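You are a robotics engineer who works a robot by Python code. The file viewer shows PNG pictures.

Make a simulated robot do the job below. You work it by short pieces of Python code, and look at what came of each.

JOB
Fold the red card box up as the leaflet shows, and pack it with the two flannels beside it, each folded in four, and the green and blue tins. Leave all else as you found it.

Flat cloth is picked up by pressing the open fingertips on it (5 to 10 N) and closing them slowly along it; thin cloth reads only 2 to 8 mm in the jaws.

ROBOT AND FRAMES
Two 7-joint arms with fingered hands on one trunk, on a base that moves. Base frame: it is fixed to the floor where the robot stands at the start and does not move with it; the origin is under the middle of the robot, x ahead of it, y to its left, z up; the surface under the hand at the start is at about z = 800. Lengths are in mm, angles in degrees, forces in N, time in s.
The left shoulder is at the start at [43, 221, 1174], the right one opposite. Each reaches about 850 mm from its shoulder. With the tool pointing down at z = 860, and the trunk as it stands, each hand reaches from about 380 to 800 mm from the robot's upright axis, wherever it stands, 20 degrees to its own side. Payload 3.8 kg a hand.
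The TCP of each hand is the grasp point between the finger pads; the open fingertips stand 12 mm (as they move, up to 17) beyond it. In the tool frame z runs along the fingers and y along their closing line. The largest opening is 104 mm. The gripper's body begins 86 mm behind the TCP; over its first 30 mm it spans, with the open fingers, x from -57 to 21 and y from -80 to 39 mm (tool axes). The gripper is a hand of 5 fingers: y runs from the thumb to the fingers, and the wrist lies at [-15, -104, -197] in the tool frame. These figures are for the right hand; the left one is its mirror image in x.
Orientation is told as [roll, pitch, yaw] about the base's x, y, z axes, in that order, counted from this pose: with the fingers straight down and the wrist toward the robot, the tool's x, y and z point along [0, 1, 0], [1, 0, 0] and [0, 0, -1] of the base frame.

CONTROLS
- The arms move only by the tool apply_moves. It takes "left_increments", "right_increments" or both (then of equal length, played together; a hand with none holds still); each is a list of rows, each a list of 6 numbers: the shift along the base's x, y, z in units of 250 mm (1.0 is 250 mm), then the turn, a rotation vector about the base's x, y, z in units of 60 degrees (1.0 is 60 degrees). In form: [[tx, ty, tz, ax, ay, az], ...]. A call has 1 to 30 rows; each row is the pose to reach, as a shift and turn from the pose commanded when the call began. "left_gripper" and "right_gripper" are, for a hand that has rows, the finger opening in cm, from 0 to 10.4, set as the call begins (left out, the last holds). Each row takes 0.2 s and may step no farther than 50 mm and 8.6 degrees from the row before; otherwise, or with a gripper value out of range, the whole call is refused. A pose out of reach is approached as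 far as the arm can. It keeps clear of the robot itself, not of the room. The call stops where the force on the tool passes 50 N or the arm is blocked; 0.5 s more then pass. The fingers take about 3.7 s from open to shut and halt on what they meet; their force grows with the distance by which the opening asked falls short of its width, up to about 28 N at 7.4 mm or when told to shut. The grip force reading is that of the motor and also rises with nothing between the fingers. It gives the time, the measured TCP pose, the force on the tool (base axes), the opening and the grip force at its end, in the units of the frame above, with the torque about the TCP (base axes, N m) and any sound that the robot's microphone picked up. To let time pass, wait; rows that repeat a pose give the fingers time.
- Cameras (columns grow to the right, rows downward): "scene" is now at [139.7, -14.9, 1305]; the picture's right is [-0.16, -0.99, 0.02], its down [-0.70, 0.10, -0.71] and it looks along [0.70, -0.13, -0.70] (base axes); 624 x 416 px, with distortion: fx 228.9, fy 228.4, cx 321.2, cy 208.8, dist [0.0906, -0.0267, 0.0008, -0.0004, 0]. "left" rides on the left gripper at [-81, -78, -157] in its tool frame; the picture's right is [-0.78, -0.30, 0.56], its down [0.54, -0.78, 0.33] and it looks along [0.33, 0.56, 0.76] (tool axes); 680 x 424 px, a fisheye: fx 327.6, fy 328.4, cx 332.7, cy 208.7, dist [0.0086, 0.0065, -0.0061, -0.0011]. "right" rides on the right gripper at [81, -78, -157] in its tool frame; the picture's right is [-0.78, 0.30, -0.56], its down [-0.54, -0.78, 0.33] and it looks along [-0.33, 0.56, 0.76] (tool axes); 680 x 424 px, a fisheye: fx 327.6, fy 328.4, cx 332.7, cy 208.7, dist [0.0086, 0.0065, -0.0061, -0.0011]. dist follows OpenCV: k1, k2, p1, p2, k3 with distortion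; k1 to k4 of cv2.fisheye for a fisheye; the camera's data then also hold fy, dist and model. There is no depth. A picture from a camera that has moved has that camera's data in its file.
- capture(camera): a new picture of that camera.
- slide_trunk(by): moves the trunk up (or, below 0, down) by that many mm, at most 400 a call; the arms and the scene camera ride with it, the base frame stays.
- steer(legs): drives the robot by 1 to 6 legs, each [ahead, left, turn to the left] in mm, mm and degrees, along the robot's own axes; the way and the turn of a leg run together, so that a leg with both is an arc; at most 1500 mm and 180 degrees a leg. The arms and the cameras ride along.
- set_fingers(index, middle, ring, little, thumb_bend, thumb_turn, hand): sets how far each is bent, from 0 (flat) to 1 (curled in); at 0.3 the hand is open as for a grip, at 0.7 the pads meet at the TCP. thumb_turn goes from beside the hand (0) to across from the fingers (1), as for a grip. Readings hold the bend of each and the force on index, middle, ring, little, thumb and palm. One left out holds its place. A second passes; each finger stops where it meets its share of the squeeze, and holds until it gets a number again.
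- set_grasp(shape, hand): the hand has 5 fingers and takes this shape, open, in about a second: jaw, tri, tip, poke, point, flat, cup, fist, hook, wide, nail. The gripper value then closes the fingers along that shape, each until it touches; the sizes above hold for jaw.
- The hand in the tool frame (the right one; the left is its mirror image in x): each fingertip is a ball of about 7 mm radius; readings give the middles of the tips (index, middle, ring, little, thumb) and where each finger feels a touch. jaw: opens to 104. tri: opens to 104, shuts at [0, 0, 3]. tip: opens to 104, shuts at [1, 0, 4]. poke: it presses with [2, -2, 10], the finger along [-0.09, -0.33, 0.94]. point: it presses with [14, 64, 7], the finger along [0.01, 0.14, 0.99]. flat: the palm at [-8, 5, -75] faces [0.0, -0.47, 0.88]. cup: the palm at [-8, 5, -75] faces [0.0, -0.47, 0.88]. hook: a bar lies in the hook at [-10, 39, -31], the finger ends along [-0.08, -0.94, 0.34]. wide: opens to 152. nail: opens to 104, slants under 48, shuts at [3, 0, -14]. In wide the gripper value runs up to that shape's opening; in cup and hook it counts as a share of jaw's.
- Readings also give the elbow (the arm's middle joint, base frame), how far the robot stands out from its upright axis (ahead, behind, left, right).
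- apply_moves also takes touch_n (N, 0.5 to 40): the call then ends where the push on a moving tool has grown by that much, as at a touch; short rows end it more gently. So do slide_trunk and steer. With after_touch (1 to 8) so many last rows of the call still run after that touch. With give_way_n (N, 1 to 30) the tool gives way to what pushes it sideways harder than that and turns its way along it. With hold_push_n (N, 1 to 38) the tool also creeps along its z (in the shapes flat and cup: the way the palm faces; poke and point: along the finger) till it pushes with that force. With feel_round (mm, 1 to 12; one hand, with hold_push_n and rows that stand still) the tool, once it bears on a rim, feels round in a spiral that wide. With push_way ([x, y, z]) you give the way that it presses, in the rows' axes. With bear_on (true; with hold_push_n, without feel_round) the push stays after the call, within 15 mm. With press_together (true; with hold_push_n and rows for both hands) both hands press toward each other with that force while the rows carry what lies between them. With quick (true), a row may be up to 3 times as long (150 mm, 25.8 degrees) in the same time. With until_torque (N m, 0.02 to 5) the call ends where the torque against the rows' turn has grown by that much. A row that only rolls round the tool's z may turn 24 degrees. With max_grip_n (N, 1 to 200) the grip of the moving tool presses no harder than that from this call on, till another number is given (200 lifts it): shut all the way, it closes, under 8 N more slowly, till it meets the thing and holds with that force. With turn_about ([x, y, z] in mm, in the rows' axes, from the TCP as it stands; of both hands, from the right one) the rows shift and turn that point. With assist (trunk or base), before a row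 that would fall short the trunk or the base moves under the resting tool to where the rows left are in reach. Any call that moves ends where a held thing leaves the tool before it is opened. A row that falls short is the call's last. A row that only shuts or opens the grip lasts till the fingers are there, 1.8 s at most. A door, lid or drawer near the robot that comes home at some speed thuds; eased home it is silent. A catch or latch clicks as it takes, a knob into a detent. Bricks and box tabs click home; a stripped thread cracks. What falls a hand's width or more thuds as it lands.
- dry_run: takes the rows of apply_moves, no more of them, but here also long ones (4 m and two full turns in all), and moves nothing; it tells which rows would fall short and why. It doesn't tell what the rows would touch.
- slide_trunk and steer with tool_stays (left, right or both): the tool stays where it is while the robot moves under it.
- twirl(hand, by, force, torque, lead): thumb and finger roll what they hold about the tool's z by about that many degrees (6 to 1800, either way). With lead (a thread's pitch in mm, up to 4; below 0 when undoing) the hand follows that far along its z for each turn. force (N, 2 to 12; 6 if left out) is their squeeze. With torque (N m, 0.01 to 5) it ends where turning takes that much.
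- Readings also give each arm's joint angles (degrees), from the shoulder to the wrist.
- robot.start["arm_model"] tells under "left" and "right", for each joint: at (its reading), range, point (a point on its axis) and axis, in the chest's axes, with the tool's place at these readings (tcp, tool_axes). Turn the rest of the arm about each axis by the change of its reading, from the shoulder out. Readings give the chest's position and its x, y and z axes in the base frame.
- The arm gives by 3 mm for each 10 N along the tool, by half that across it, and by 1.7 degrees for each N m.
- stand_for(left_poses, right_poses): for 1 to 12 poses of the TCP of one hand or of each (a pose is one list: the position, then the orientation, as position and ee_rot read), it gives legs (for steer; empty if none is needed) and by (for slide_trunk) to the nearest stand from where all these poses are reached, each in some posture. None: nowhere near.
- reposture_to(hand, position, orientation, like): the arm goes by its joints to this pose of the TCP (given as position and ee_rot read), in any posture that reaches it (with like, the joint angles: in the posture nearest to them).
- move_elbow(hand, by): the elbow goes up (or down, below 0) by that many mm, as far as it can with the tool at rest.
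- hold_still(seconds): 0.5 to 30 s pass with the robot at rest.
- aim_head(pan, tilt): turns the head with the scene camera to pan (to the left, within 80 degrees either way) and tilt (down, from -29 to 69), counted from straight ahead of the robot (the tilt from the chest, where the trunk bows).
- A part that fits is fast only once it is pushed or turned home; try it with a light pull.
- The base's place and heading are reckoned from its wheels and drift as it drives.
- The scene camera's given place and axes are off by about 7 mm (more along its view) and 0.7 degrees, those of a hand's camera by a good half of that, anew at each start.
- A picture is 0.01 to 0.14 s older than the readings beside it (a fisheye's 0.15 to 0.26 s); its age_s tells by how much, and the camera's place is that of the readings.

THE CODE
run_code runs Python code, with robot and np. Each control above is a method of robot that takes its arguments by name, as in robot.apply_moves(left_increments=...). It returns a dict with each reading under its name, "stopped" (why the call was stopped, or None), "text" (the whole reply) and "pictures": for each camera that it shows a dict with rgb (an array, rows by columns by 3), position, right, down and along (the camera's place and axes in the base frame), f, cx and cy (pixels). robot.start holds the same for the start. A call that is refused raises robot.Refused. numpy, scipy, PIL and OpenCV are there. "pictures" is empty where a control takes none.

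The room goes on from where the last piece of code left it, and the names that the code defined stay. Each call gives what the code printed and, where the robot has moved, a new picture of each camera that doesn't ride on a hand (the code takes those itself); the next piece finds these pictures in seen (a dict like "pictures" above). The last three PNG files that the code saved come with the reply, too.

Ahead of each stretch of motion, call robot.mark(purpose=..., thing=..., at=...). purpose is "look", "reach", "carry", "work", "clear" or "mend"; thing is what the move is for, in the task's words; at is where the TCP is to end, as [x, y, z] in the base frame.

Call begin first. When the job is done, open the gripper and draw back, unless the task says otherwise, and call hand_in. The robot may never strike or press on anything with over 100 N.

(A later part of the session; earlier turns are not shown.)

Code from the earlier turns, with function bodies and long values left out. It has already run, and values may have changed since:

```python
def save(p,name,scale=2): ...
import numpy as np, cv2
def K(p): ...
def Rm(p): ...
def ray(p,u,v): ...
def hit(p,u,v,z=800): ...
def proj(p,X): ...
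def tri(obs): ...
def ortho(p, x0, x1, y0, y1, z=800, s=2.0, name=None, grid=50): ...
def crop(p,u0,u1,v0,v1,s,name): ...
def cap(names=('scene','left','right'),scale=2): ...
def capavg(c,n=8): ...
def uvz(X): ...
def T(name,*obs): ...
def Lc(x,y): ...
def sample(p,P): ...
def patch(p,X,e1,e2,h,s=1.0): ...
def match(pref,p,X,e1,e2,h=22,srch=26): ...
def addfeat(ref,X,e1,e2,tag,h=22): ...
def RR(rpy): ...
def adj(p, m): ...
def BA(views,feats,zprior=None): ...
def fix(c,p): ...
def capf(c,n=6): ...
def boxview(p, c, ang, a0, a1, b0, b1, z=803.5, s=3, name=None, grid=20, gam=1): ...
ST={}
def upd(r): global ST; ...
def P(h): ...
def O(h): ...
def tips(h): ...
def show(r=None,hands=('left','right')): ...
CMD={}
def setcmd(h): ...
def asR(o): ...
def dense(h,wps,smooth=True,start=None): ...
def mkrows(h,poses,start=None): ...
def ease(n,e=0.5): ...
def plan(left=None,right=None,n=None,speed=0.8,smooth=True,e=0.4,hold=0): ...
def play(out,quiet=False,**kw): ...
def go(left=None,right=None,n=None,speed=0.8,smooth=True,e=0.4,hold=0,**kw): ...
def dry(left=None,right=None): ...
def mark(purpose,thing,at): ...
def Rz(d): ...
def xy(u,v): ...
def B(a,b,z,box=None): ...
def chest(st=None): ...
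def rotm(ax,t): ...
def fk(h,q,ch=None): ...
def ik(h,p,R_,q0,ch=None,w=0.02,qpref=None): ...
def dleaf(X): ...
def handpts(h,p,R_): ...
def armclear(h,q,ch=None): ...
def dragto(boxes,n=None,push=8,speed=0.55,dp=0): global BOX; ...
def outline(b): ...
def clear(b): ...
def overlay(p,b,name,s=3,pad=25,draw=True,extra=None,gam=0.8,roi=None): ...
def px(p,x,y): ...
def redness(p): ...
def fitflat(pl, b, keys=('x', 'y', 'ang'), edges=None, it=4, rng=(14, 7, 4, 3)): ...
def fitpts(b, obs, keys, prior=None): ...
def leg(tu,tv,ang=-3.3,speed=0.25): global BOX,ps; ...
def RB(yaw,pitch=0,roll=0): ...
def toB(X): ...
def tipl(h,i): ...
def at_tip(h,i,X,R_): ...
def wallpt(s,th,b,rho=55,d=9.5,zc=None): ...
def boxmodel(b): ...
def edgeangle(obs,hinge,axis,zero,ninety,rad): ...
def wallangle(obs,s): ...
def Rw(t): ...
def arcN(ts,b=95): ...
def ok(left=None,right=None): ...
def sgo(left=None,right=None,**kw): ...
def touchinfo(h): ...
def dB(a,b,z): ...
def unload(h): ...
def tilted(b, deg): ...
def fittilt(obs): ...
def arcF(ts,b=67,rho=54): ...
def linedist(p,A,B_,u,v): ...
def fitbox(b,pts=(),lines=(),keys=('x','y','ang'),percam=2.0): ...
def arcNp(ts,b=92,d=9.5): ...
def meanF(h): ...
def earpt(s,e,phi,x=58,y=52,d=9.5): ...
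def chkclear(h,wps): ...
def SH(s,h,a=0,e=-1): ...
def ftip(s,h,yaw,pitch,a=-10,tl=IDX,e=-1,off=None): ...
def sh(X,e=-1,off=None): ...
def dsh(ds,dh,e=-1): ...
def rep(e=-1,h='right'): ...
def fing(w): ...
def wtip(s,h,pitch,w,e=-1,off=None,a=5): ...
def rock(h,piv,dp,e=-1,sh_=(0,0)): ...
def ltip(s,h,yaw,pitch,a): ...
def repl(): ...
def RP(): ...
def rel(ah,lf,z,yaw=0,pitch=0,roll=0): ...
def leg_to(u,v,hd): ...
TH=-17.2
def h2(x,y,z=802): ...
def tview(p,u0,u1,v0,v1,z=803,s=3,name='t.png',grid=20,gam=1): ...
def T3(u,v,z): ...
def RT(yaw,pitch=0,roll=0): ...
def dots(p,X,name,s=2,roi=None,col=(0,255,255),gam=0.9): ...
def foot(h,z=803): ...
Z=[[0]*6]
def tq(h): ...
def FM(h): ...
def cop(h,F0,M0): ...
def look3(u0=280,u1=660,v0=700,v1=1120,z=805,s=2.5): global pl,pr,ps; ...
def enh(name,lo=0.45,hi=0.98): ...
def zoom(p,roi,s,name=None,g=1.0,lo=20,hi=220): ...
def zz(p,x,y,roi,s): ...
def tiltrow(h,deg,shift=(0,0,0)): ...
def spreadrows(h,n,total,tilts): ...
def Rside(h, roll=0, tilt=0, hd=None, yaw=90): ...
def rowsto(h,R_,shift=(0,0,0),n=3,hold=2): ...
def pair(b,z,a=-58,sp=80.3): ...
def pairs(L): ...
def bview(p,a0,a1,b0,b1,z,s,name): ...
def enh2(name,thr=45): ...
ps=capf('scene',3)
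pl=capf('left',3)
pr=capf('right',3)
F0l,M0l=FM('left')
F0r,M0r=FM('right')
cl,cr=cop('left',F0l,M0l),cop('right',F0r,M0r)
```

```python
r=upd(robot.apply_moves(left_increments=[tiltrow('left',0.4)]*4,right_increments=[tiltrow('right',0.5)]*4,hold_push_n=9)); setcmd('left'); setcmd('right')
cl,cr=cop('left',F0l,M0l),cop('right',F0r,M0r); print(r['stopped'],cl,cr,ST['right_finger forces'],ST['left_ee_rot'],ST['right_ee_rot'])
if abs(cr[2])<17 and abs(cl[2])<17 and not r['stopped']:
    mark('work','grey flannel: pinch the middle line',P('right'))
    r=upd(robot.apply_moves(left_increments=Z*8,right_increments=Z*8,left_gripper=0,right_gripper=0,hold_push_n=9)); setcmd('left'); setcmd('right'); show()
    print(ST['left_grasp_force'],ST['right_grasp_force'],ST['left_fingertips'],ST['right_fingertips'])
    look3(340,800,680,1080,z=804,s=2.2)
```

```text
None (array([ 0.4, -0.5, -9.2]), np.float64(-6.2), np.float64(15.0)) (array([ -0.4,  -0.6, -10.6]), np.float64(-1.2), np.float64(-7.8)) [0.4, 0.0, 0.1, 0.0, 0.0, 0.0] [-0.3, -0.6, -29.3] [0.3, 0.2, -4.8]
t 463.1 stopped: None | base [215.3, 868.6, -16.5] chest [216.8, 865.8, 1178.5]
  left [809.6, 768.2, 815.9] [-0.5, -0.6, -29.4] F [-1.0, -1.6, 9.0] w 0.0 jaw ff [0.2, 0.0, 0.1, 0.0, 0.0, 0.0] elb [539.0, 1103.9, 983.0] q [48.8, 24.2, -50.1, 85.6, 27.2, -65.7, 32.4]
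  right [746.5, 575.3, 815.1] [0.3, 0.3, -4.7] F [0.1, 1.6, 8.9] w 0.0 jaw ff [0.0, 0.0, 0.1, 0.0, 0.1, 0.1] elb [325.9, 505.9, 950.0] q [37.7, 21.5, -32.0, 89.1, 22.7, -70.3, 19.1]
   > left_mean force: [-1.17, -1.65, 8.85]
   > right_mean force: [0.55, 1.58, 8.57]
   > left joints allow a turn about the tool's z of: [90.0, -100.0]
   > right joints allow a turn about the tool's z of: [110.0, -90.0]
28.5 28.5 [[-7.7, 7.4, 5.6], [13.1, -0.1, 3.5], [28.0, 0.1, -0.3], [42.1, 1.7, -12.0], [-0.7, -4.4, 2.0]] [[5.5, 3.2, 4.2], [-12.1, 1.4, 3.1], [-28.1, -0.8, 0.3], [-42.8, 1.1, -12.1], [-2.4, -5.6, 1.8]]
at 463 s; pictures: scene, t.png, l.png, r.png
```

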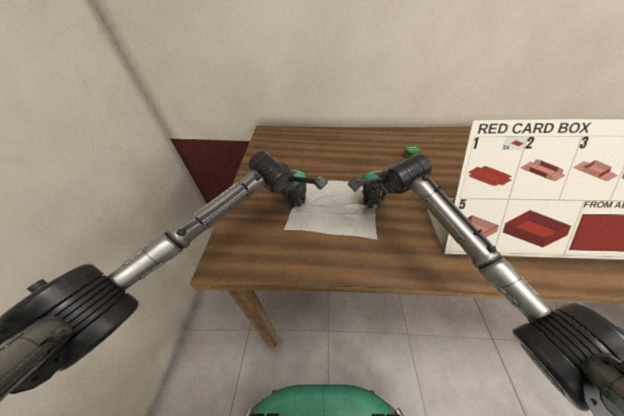

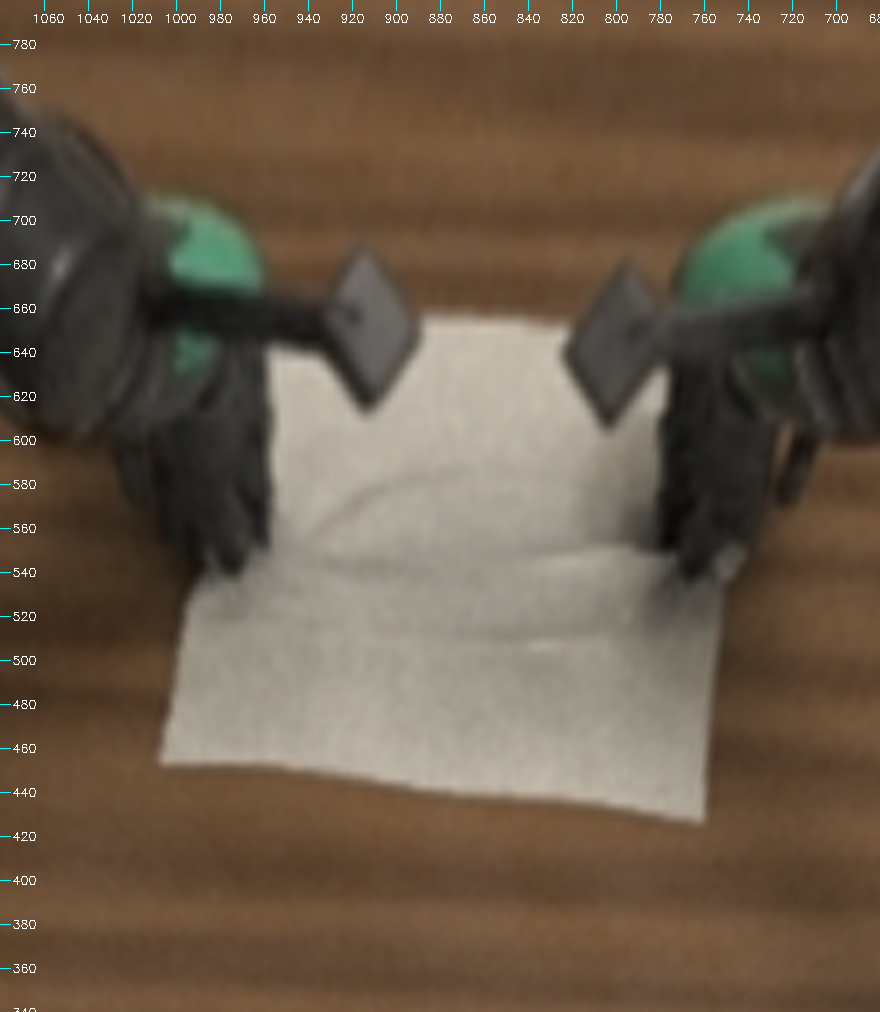

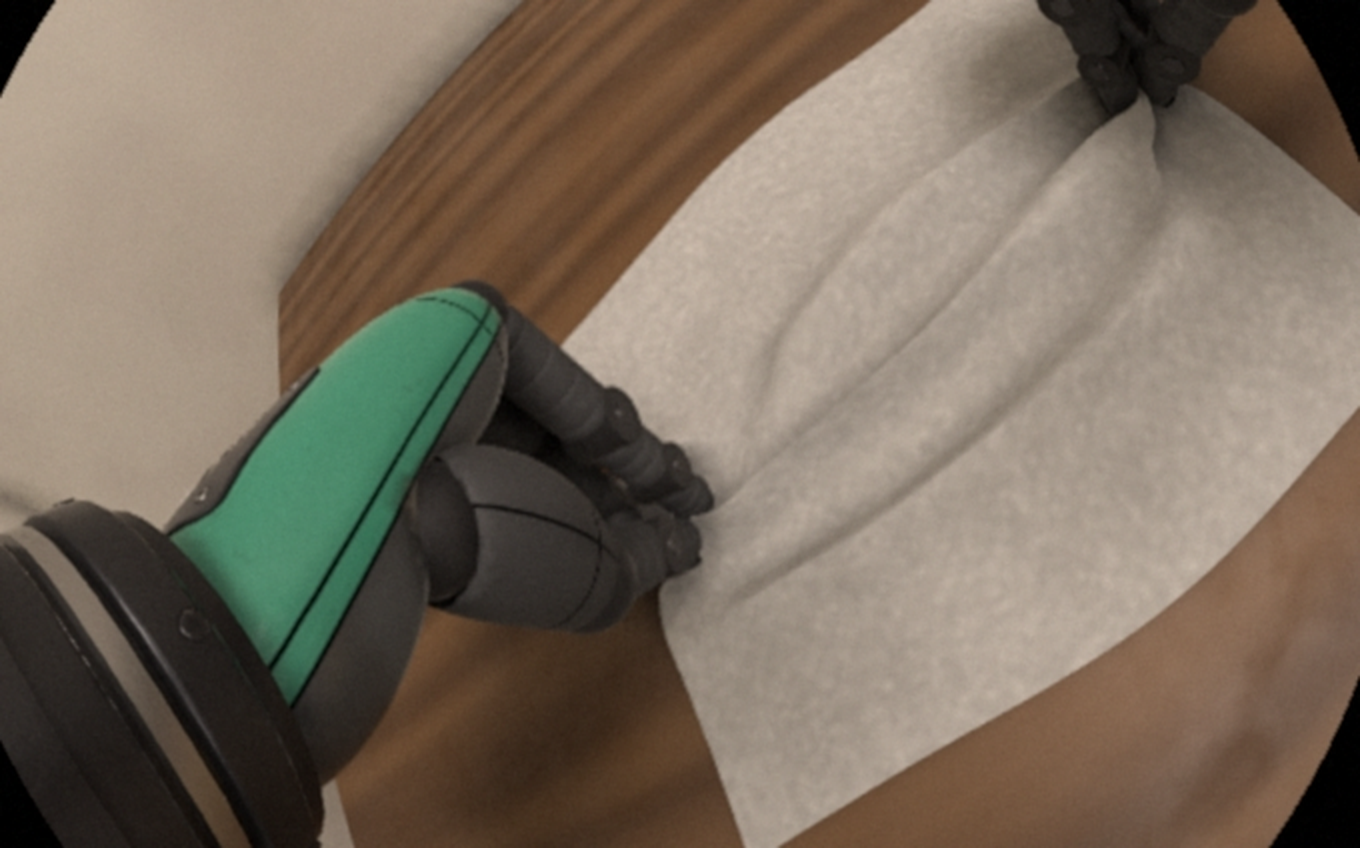

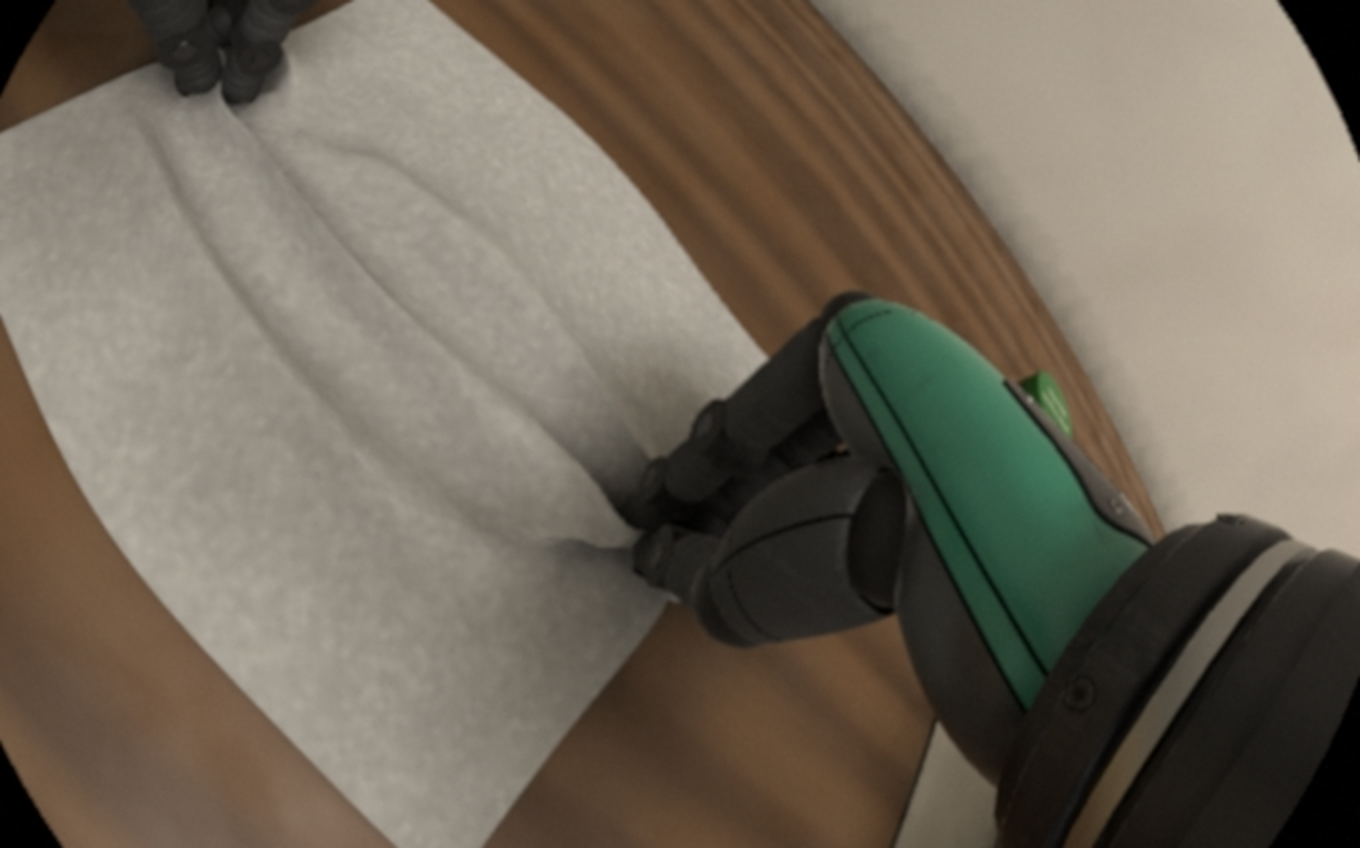

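```python
unload('left');unload('right')
RL=RT(-12,0); RRt=RT(12,0)
pL,pR=uvz(P('left')),uvz(P('right')); print(pL,pR)
wl=[(T3(pL[0],pL[1],830),O('left')),(T3(543,974,890),RL),(T3(540,976,945),RL)]
wr=[(T3(pR[0],pR[1],830),O('right')),(T3(543,772,890),RRt),(T3(542,774,945),RRt)]
chkclear('right',wr)
mark('work','grey flannel: first fold, lift by the middle line',wr[-1][0])
r=sgo(left=wl,right=wr,n=11)
look3(340,800,680,1080,z=804,s=2.2)
zoom(ps,(230,430,110,260),5,'s.png',g=0.9,lo=0,hi=230);
```

```text
[546.2 973.3 815.9] [543.  770.3 815.1]
leaflet clearance [(80, 98), (98, 117), (108, 135)]
t 465.9 stopped: None | base [215.3, 868.6, -16.5] chest [218.8, 865.0, 1178.3]
  left [805.3, 773.5, 942.3] [0.3, 0.6, -29.2] F [-0.5, -2.7, -0.3] w 0.0 jaw ff [0.0, 0.0, 0.0, 0.0, 0.0, 0.0] elb [566.9, 1100.1, 1019.9] q [58.0, 24.6, -44.7, 94.5, 33.8, -84.0, 31.3]
  right [746.1, 578.7, 941.8] [-0.1, 0.9, -5.5] F [0.9, 2.7, -0.1] w 0.0 jaw ff [0.0, 0.0, 0.0, 0.0, 0.0, 0.1] elb [364.1, 498.0, 983.1] q [48.1, 20.6, -28.8, 97.0, 26.5, -89.0, 20.4]
   > left joints allow a turn about the tool's z of: [110.0, -120.0]
   > right joints allow a turn about the tool's z of: [60.0, -110.0]
at 466 s; pictures: scene, l.png, r.png, s.png
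```

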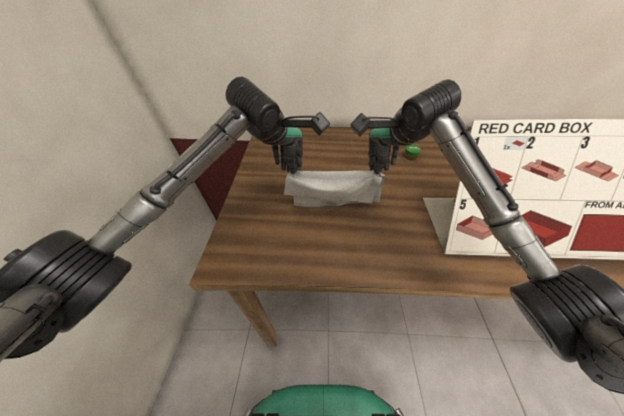

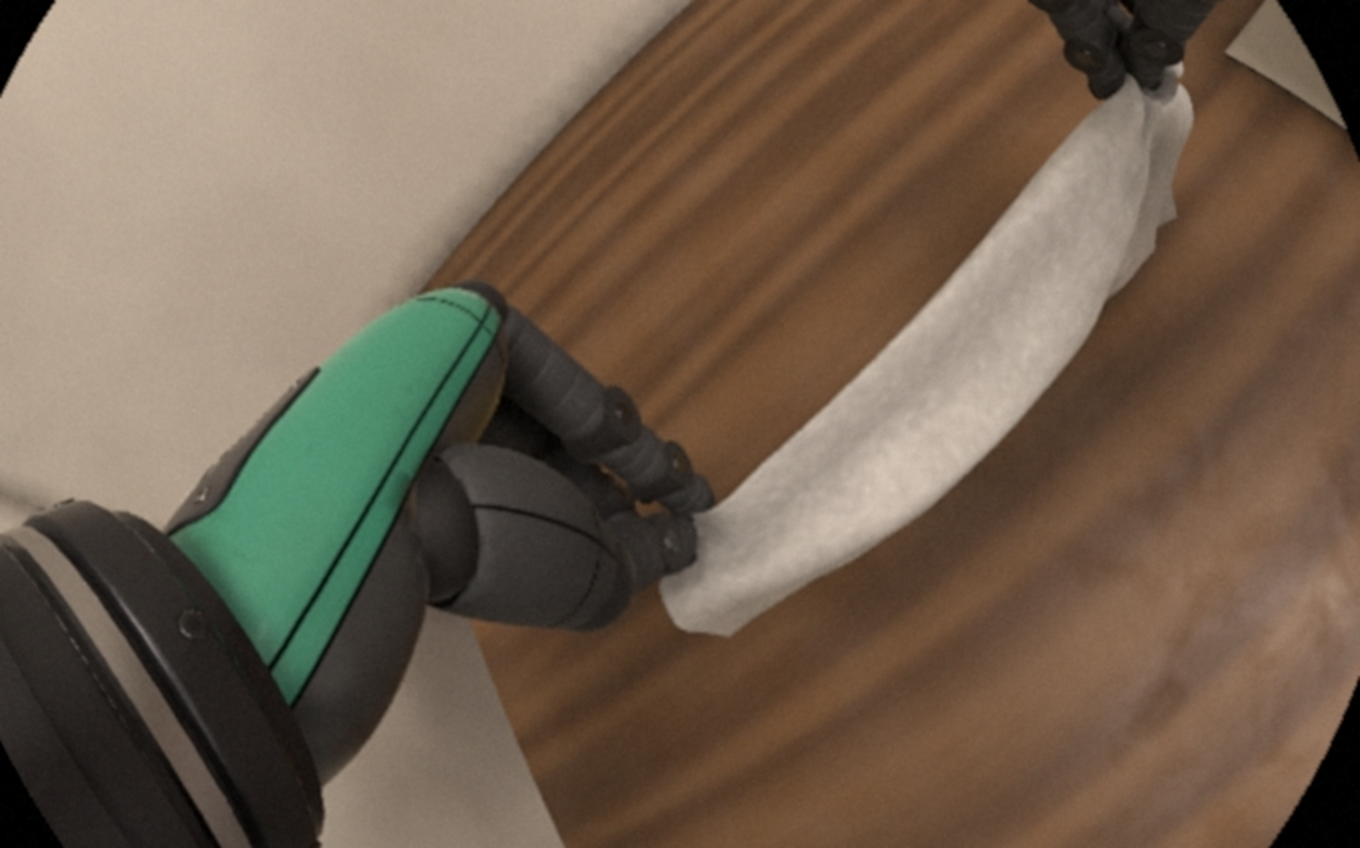

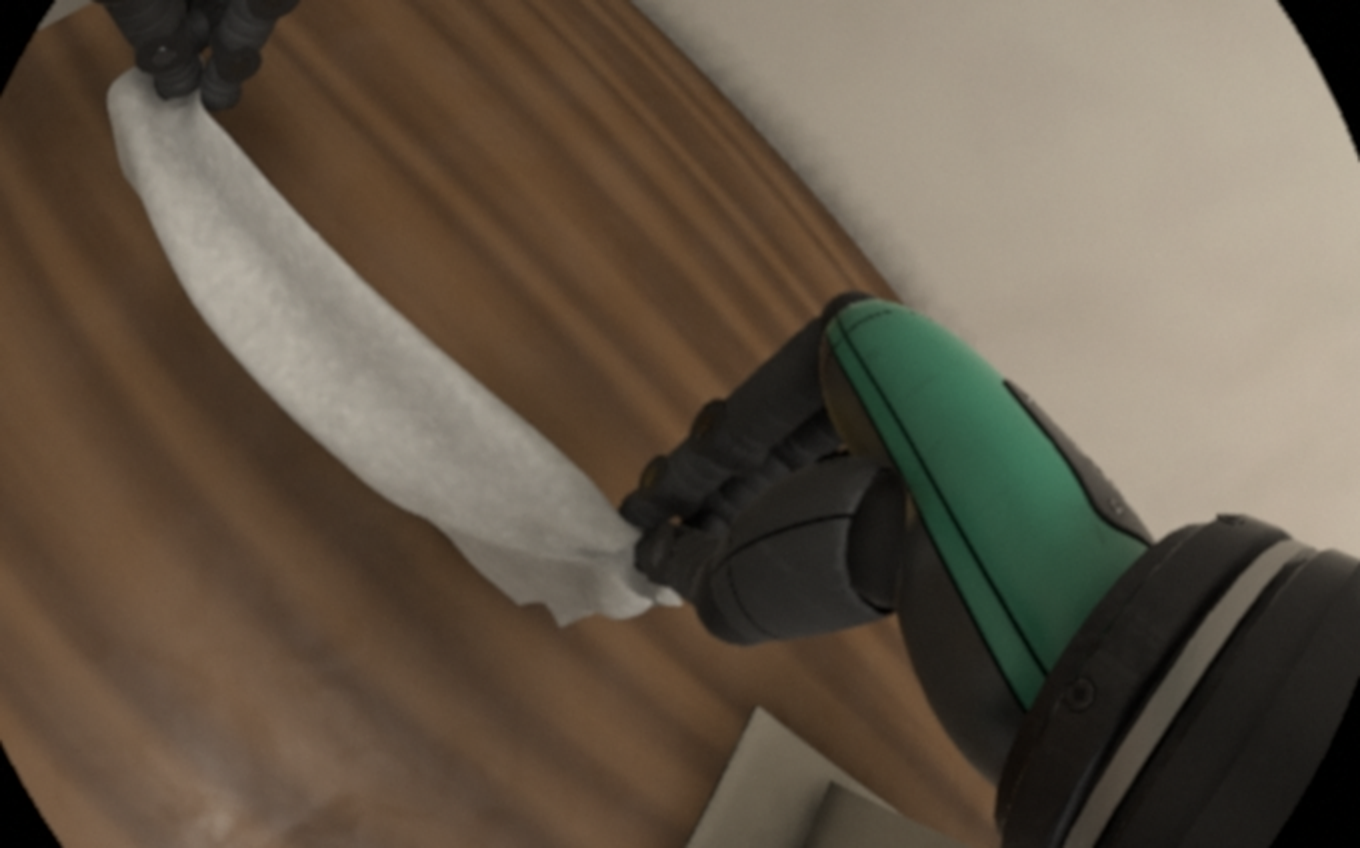

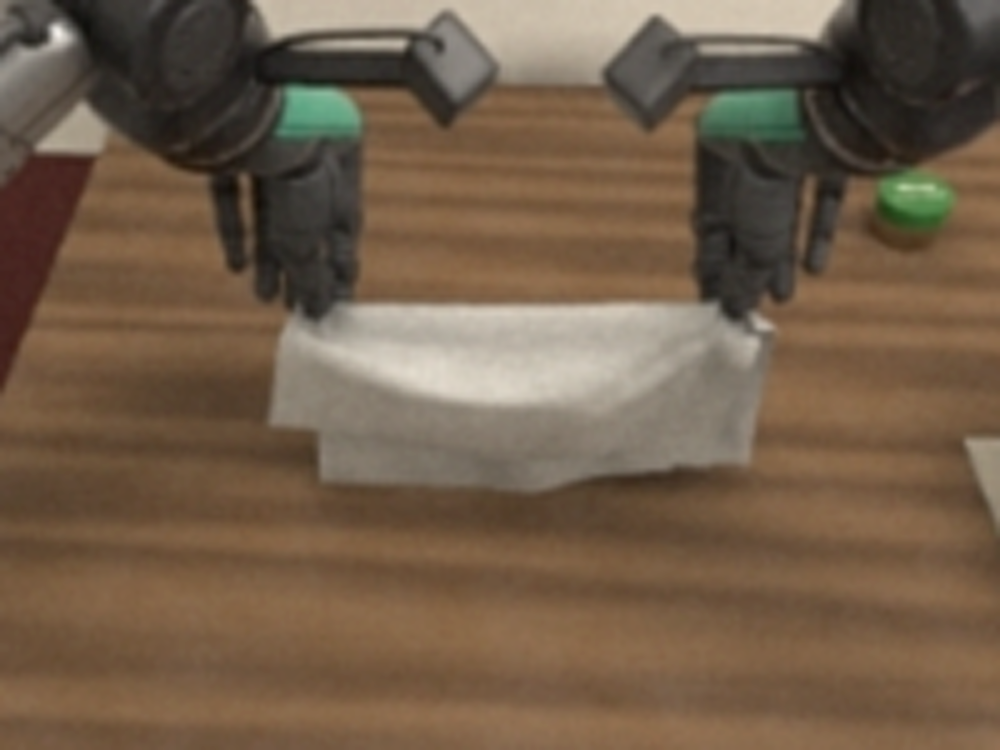

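```python
ps=capf('scene',8)
zoom(ps,(270,400,160,220),12,'s.png',g=1.0,lo=60,hi=220)
def hitu(p,x,y,u):
    d=ray(p,x,y); o=np.array(p['position']); n=Rz(TH)@np.array([1.,0,0]); return uvz(o+d*(u-o@n)/(d@n))
for nm,(x,y) in (('near half L',(270,425)),('far half L',(320,482)),('mid',(530,490)),('R a',(750,463)),('R b',(675,467))):
    print(nm,[hitu(ps,230+(x+.5)/5-.5,110+(y+.5)/5-.5,u) for u in (520,540,560)])
print('R corner a',[uvz(tri([(ps,230+(750+.5)/5-.5,110+(463+.5)/5-.5),(pr,562/2-.25,626/2-.25),(pl,1175/2-.25,216/2-.25)])[0])])
print('R corner b',[uvz(tri([(pr,520/2-.25,603/2-.25),(pl,1155/2-.25,250/2-.25)])[0])])
X,e=tri([(ps,230+(270+.5)/5-.5,110+(425+.5)/5-.5),(pl,728/2-.25,635/2-.25)]); print('near L',uvz(X),e)
print(ST['left_fingertips'],ST['right_fingertips'])
```

```text
near half L [array([ 520. , 1006.7,  870.1]), array([ 540. , 1011.7,  850. ]), array([ 560. , 1016.7,  829.9])]
far half L [array([520. , 984.2, 825.2]), array([540. , 988.1, 803. ]), array([560. , 992.1, 780.8])]
mid [array([520. , 865.8, 820.6]), array([540. , 864.2, 798.2]), array([560. , 862.7, 775.9])]
R a [array([520. , 747.2, 845. ]), array([540. , 740.2, 823.8]), array([560. , 733.1, 802.6])]
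R b [array([520. , 787.2, 841.1]), array([540. , 782. , 819.7]), array([560. , 776.8, 798.3])]
R corner a [array([538.4, 741.1, 824.7])]
R corner b [array([535.4, 762.2, 821.8])]
near L [ 530.2 1010.6  861. ] [array([-0.6, -0.3]), array([ 2.1, -0.7])]
[[-7.7, 7.4, 5.6], [13.1, -0.1, 3.5], [28.0, 0.1, -0.3], [42.1, 1.7, -12.0], [0.3, -2.1, 1.7]] [[5.5, 3.2, 4.2], [-11.5, 1.8, 4.4], [-28.1, -0.8, 0.3], [-42.8, 1.1, -12.1], [-1.6, -4.3, 1.6]]
at 468 s; pictures: s.png
```

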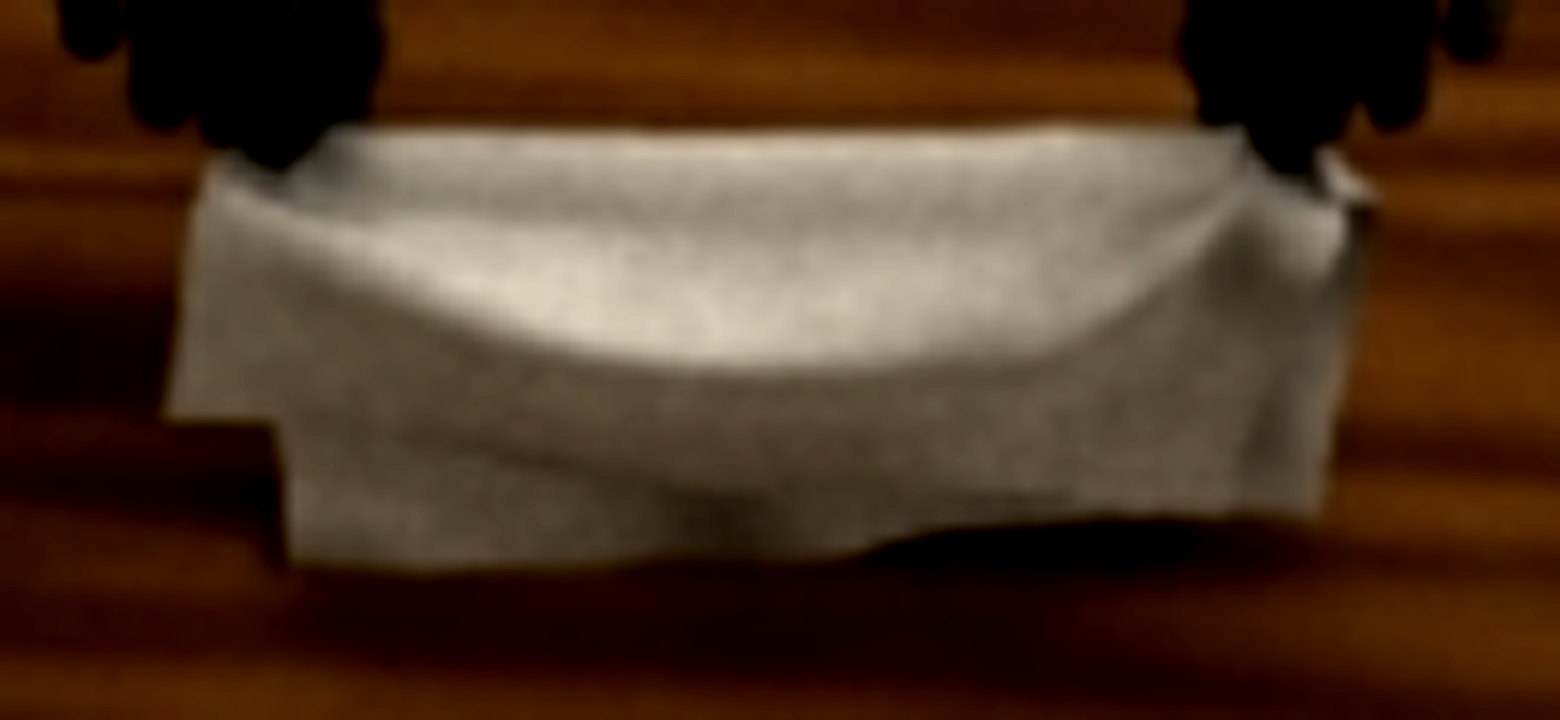

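```python
def pairU(u,z,vc=875,sp=200.5,yl=-12,yr=12): return (T3(u-1,vc+sp/2,z),RT(yl,0)),(T3(u,vc-sp/2,z),RT(yr,0))
def pairsU(L,**k): w=[pairU(*x,**k) for x in L]; return [x[0] for x in w],[x[1] for x in w]
wl,wr=pairsU([(575,958),(618,956)],vc=885)
wl2,wr2=pairsU([(612,941),(594,925),(545,876),(505,840),(490,832)],vc=885)
chkclear('right',wr+wr2); assert ok(wl+wl2,wr+wr2)
mark('mend','grey flannel: lay it down to pinch the left side anew',wl2[-1][0])
r=go(left=wl,right=wr,n=6,hold=1,quiet=True); assert not r['stopped'],r['stopped']
r=go(left=wl2,right=wr2,n=14)
look3(380,720,700,1080,z=804,s=2.5)
```

```text
leaflet clearance [(120, 128), (112, 112), (105, 109), (101, 112), (104, 120), (112, 130), (117, 135)]
t 475.4 stopped: None | base [215.3, 868.6, -16.5] chest [218.5, 865.0, 1178.5]
  left [758.4, 797.5, 829.6] [0.5, 0.6, -29.3] F [-0.1, -2.1, 0.0] w 0.0 jaw ff [0.1, 0.0, 0.1, 0.1, 0.1, 0.0] elb [520.1, 1145.1, 976.0] q [42.8, 31.4, -48.6, 102.1, 25.9, -73.3, 36.8]
  right [700.2, 604.1, 828.4] [-0.4, 0.5, -5.4] F [0.8, 2.1, 0.4] w 0.0 jaw ff [0.0, 0.0, 0.0, 0.0, 0.0, 0.0] elb [294.8, 501.1, 938.1] q [31.4, 24.4, -32.8, 103.6, 19.1, -77.1, 25.5]
   > left joints allow a turn about the tool's z of: [140.0, -90.0]
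   > right joints allow a turn about the tool's z of: [100.0, -140.0]
at 475 s; pictures: scene, t.png, l.png, r.png
```

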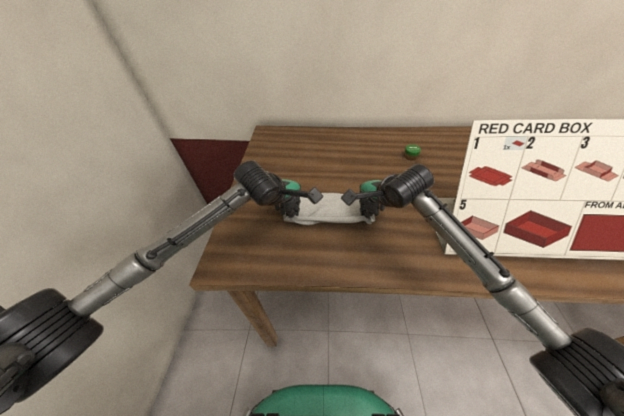

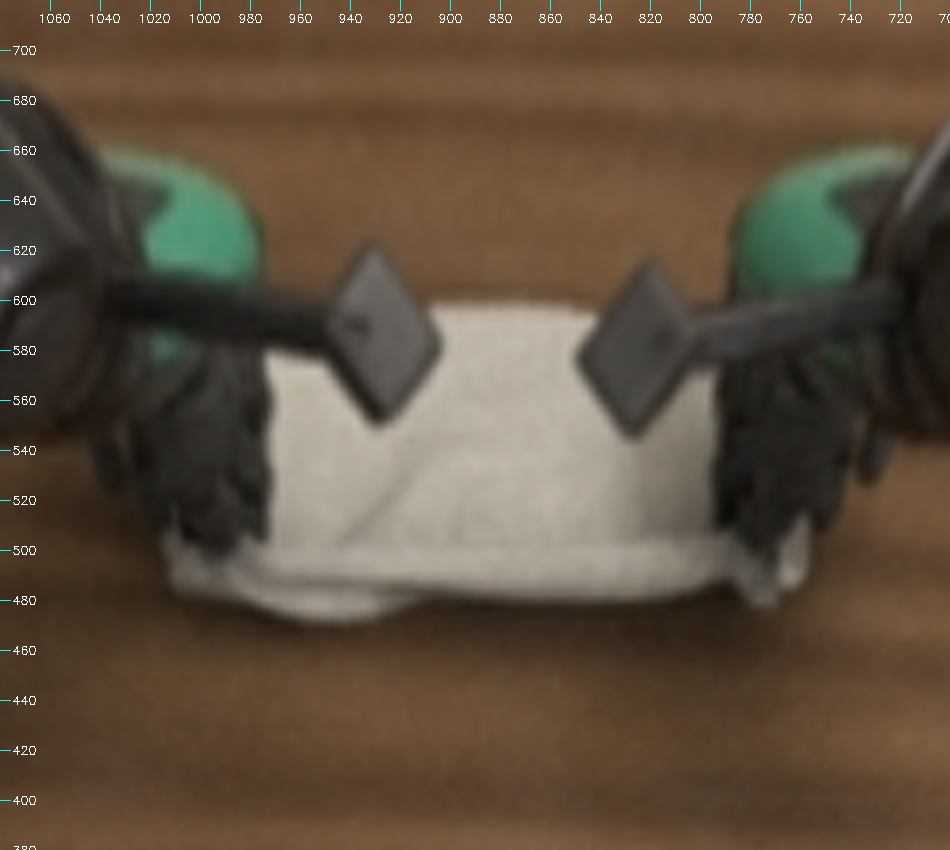

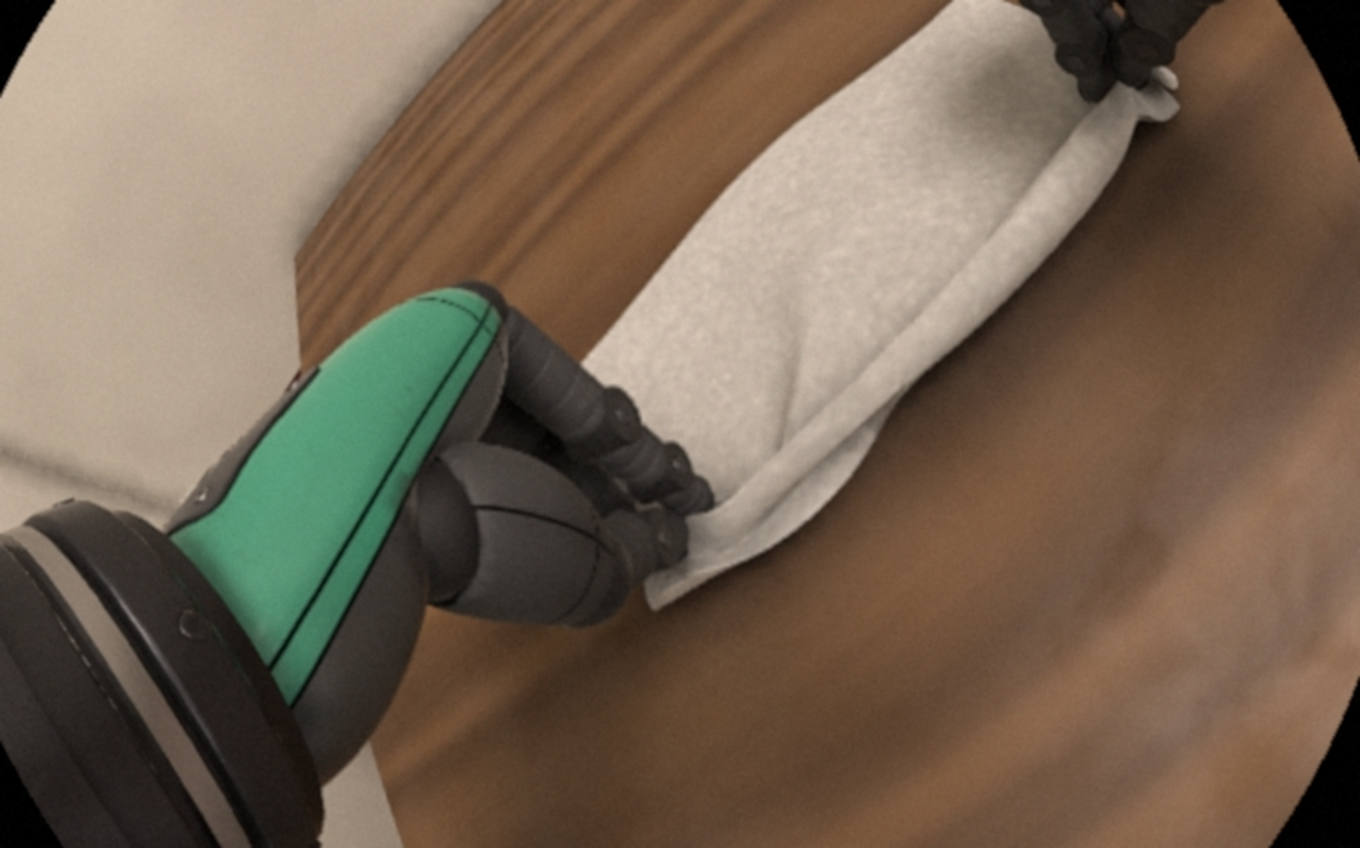

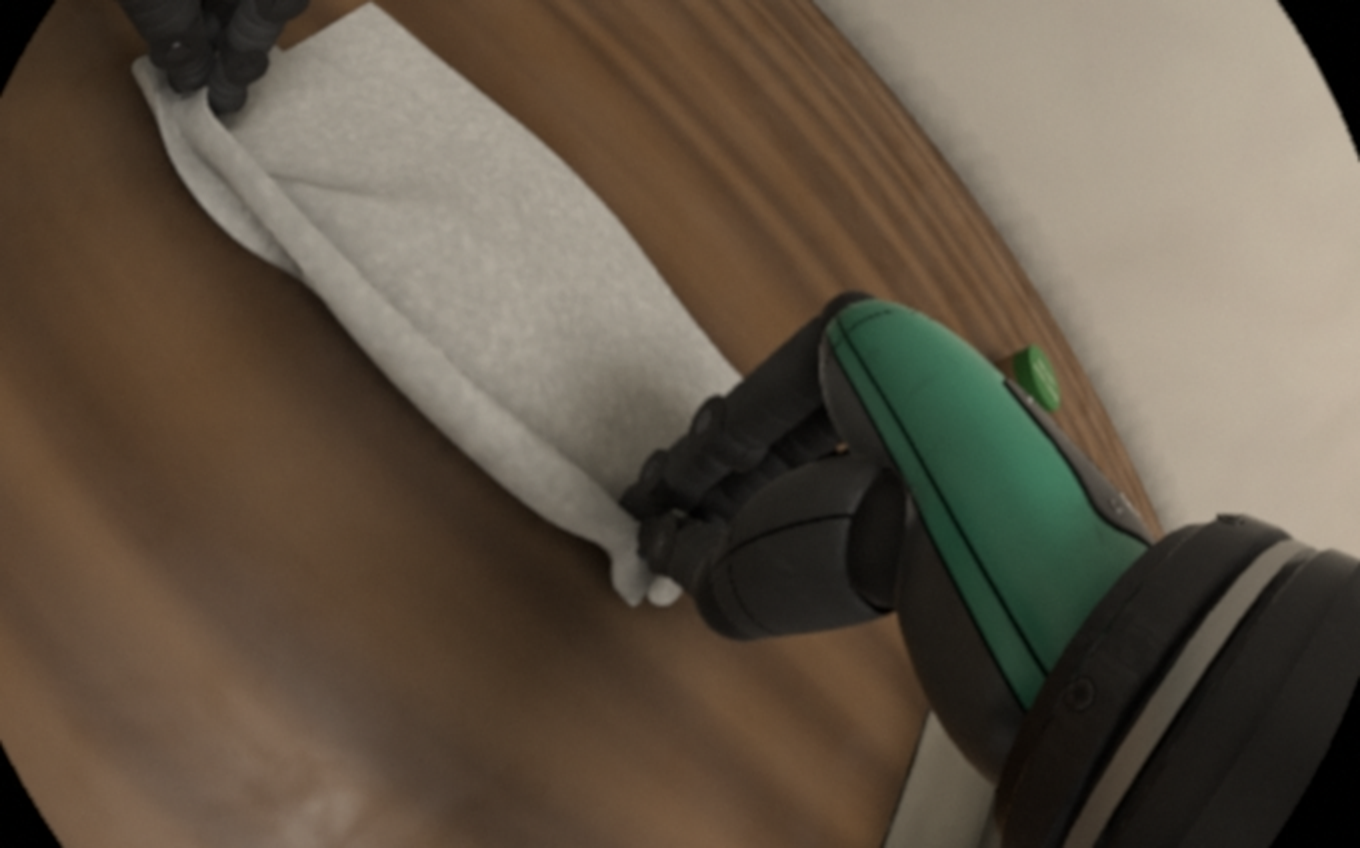

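```python
print(uvz(hit(pr,372/2,3/2,802)),uvz(hit(pr,277/2,48/2,802)))
pL=uvz(CMD['left'][0])
o1=plan([(T3(pL[0]-4,pL[1],pL[2]),None),(T3(pL[0]-14,pL[1]+2,pL[2]+4),None)],None,n=4); o1={h:[(CMD[h][0],CMD[h][1])]*3+v for h,v in o1.items()}
r=play(o1,left_gripper=3.0,quiet=True); print(r['stopped'],ST['left_grip_width'])
r=sgo(left=[(T3(478,992,865),RT(-15)),(T3(505,1030,895),RT(-25))],n=5)
look3(400,700,720,1080,z=804,s=3)
```

```text
[ 587.8 1001.8  802. ] [535.9 998.2 802. ]
None 31.1
t 481.7 stopped: None | base [215.3, 868.6, -16.5] chest [218.7, 865.2, 1178.6]
  left [787.9, 836.4, 892.8] [0.3, 0.6, -42.1] F [0.5, 0.4, -0.2] w 31.1 jaw ff [0.0, 0.0, 0.0, 0.1, 0.0, 0.0] elb [537.0, 1176.0, 1011.0] q [48.7, 38.8, -42.9, 102.0, 45.7, -72.3, 17.1]
   > left joints allow a turn about the tool's z of: [120.0, -80.0]
at 482 s; pictures: scene, t.png, l.png, r.png
```

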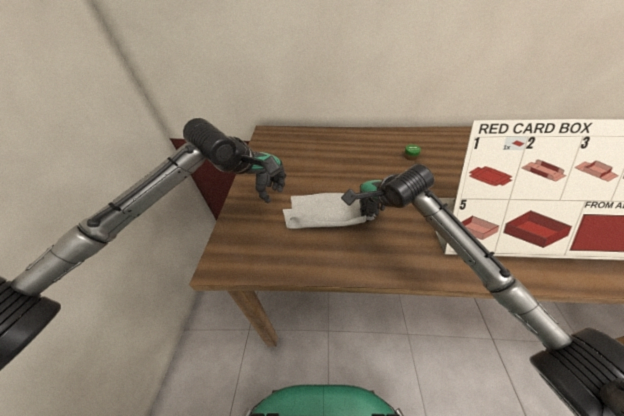

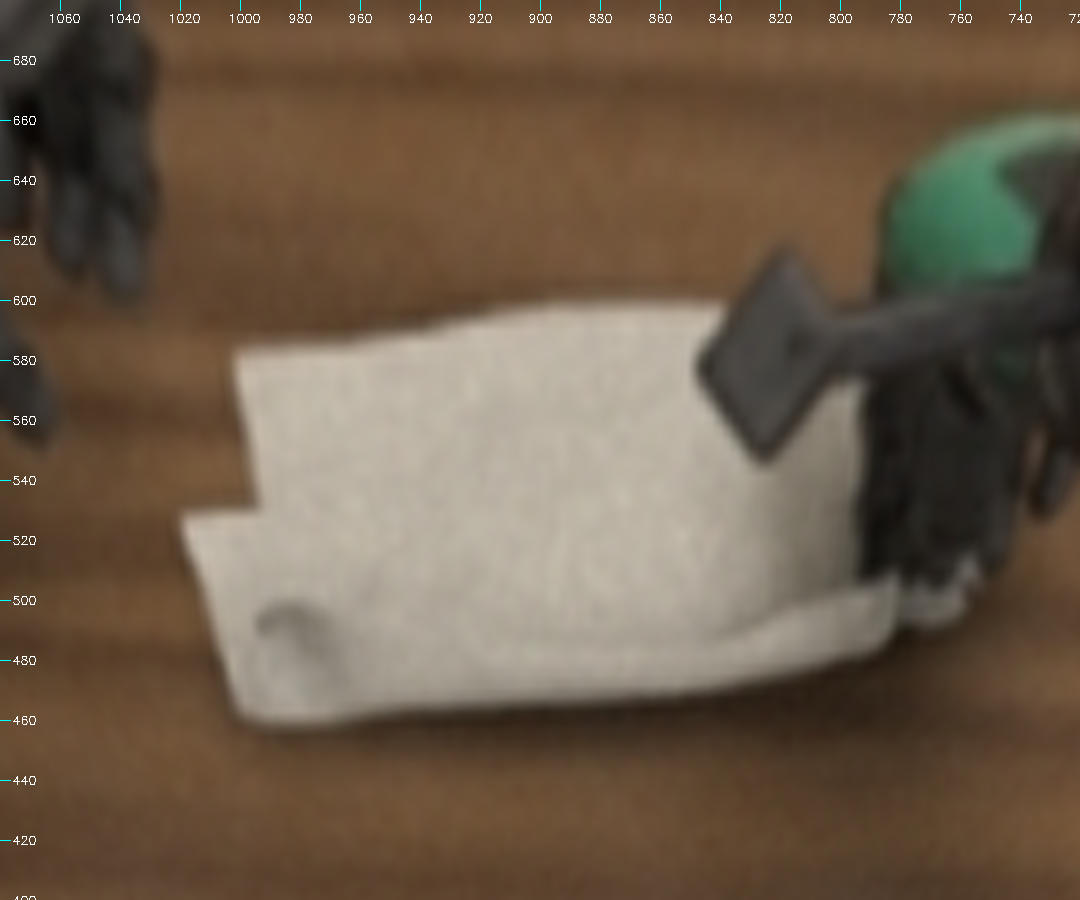

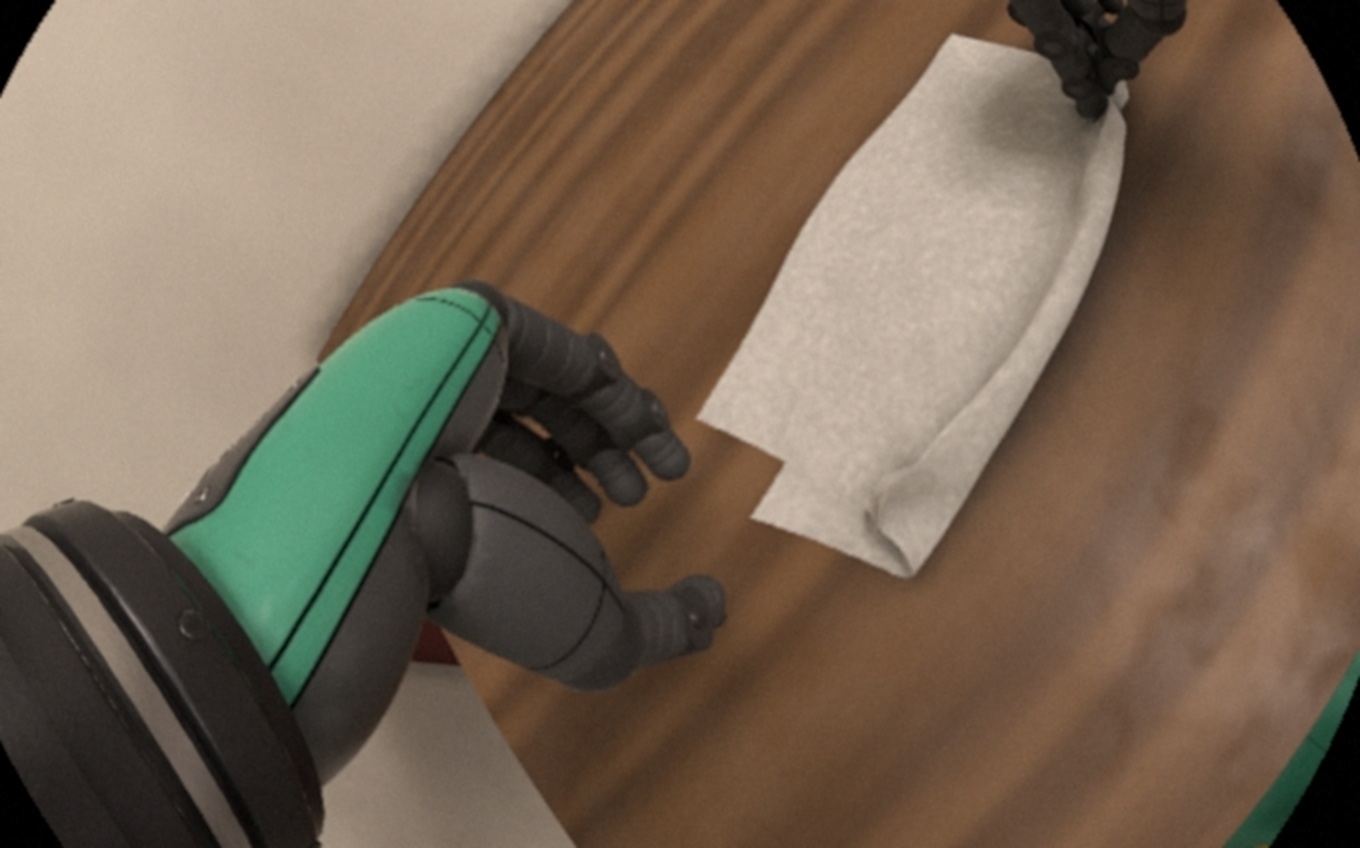

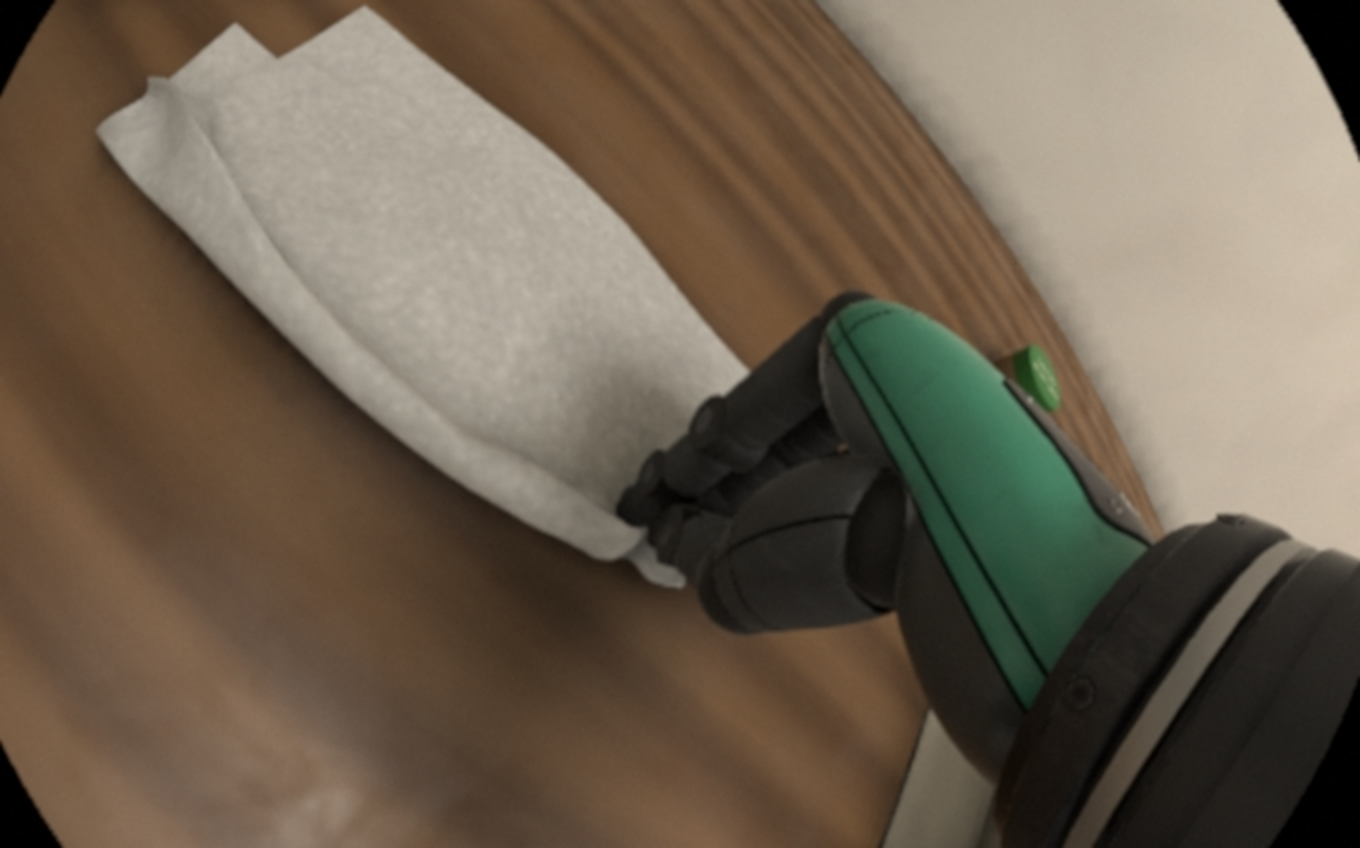

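```python
pl=capf('left',8); pr=capf('right',8); ps=capf('scene',6)
rl=(335,505,190,300); rr=(30,200,0,110)
zoom(pl,rl,8,'l.png',lo=90,hi=225); zoom(pr,rr,8,'r.png',lo=70,hi=200); zoom(ps,(275,335,185,235),16,'s.png',lo=90,hi=220);
```

```text
at 482 s; pictures: l.png, r.png, s.png
```

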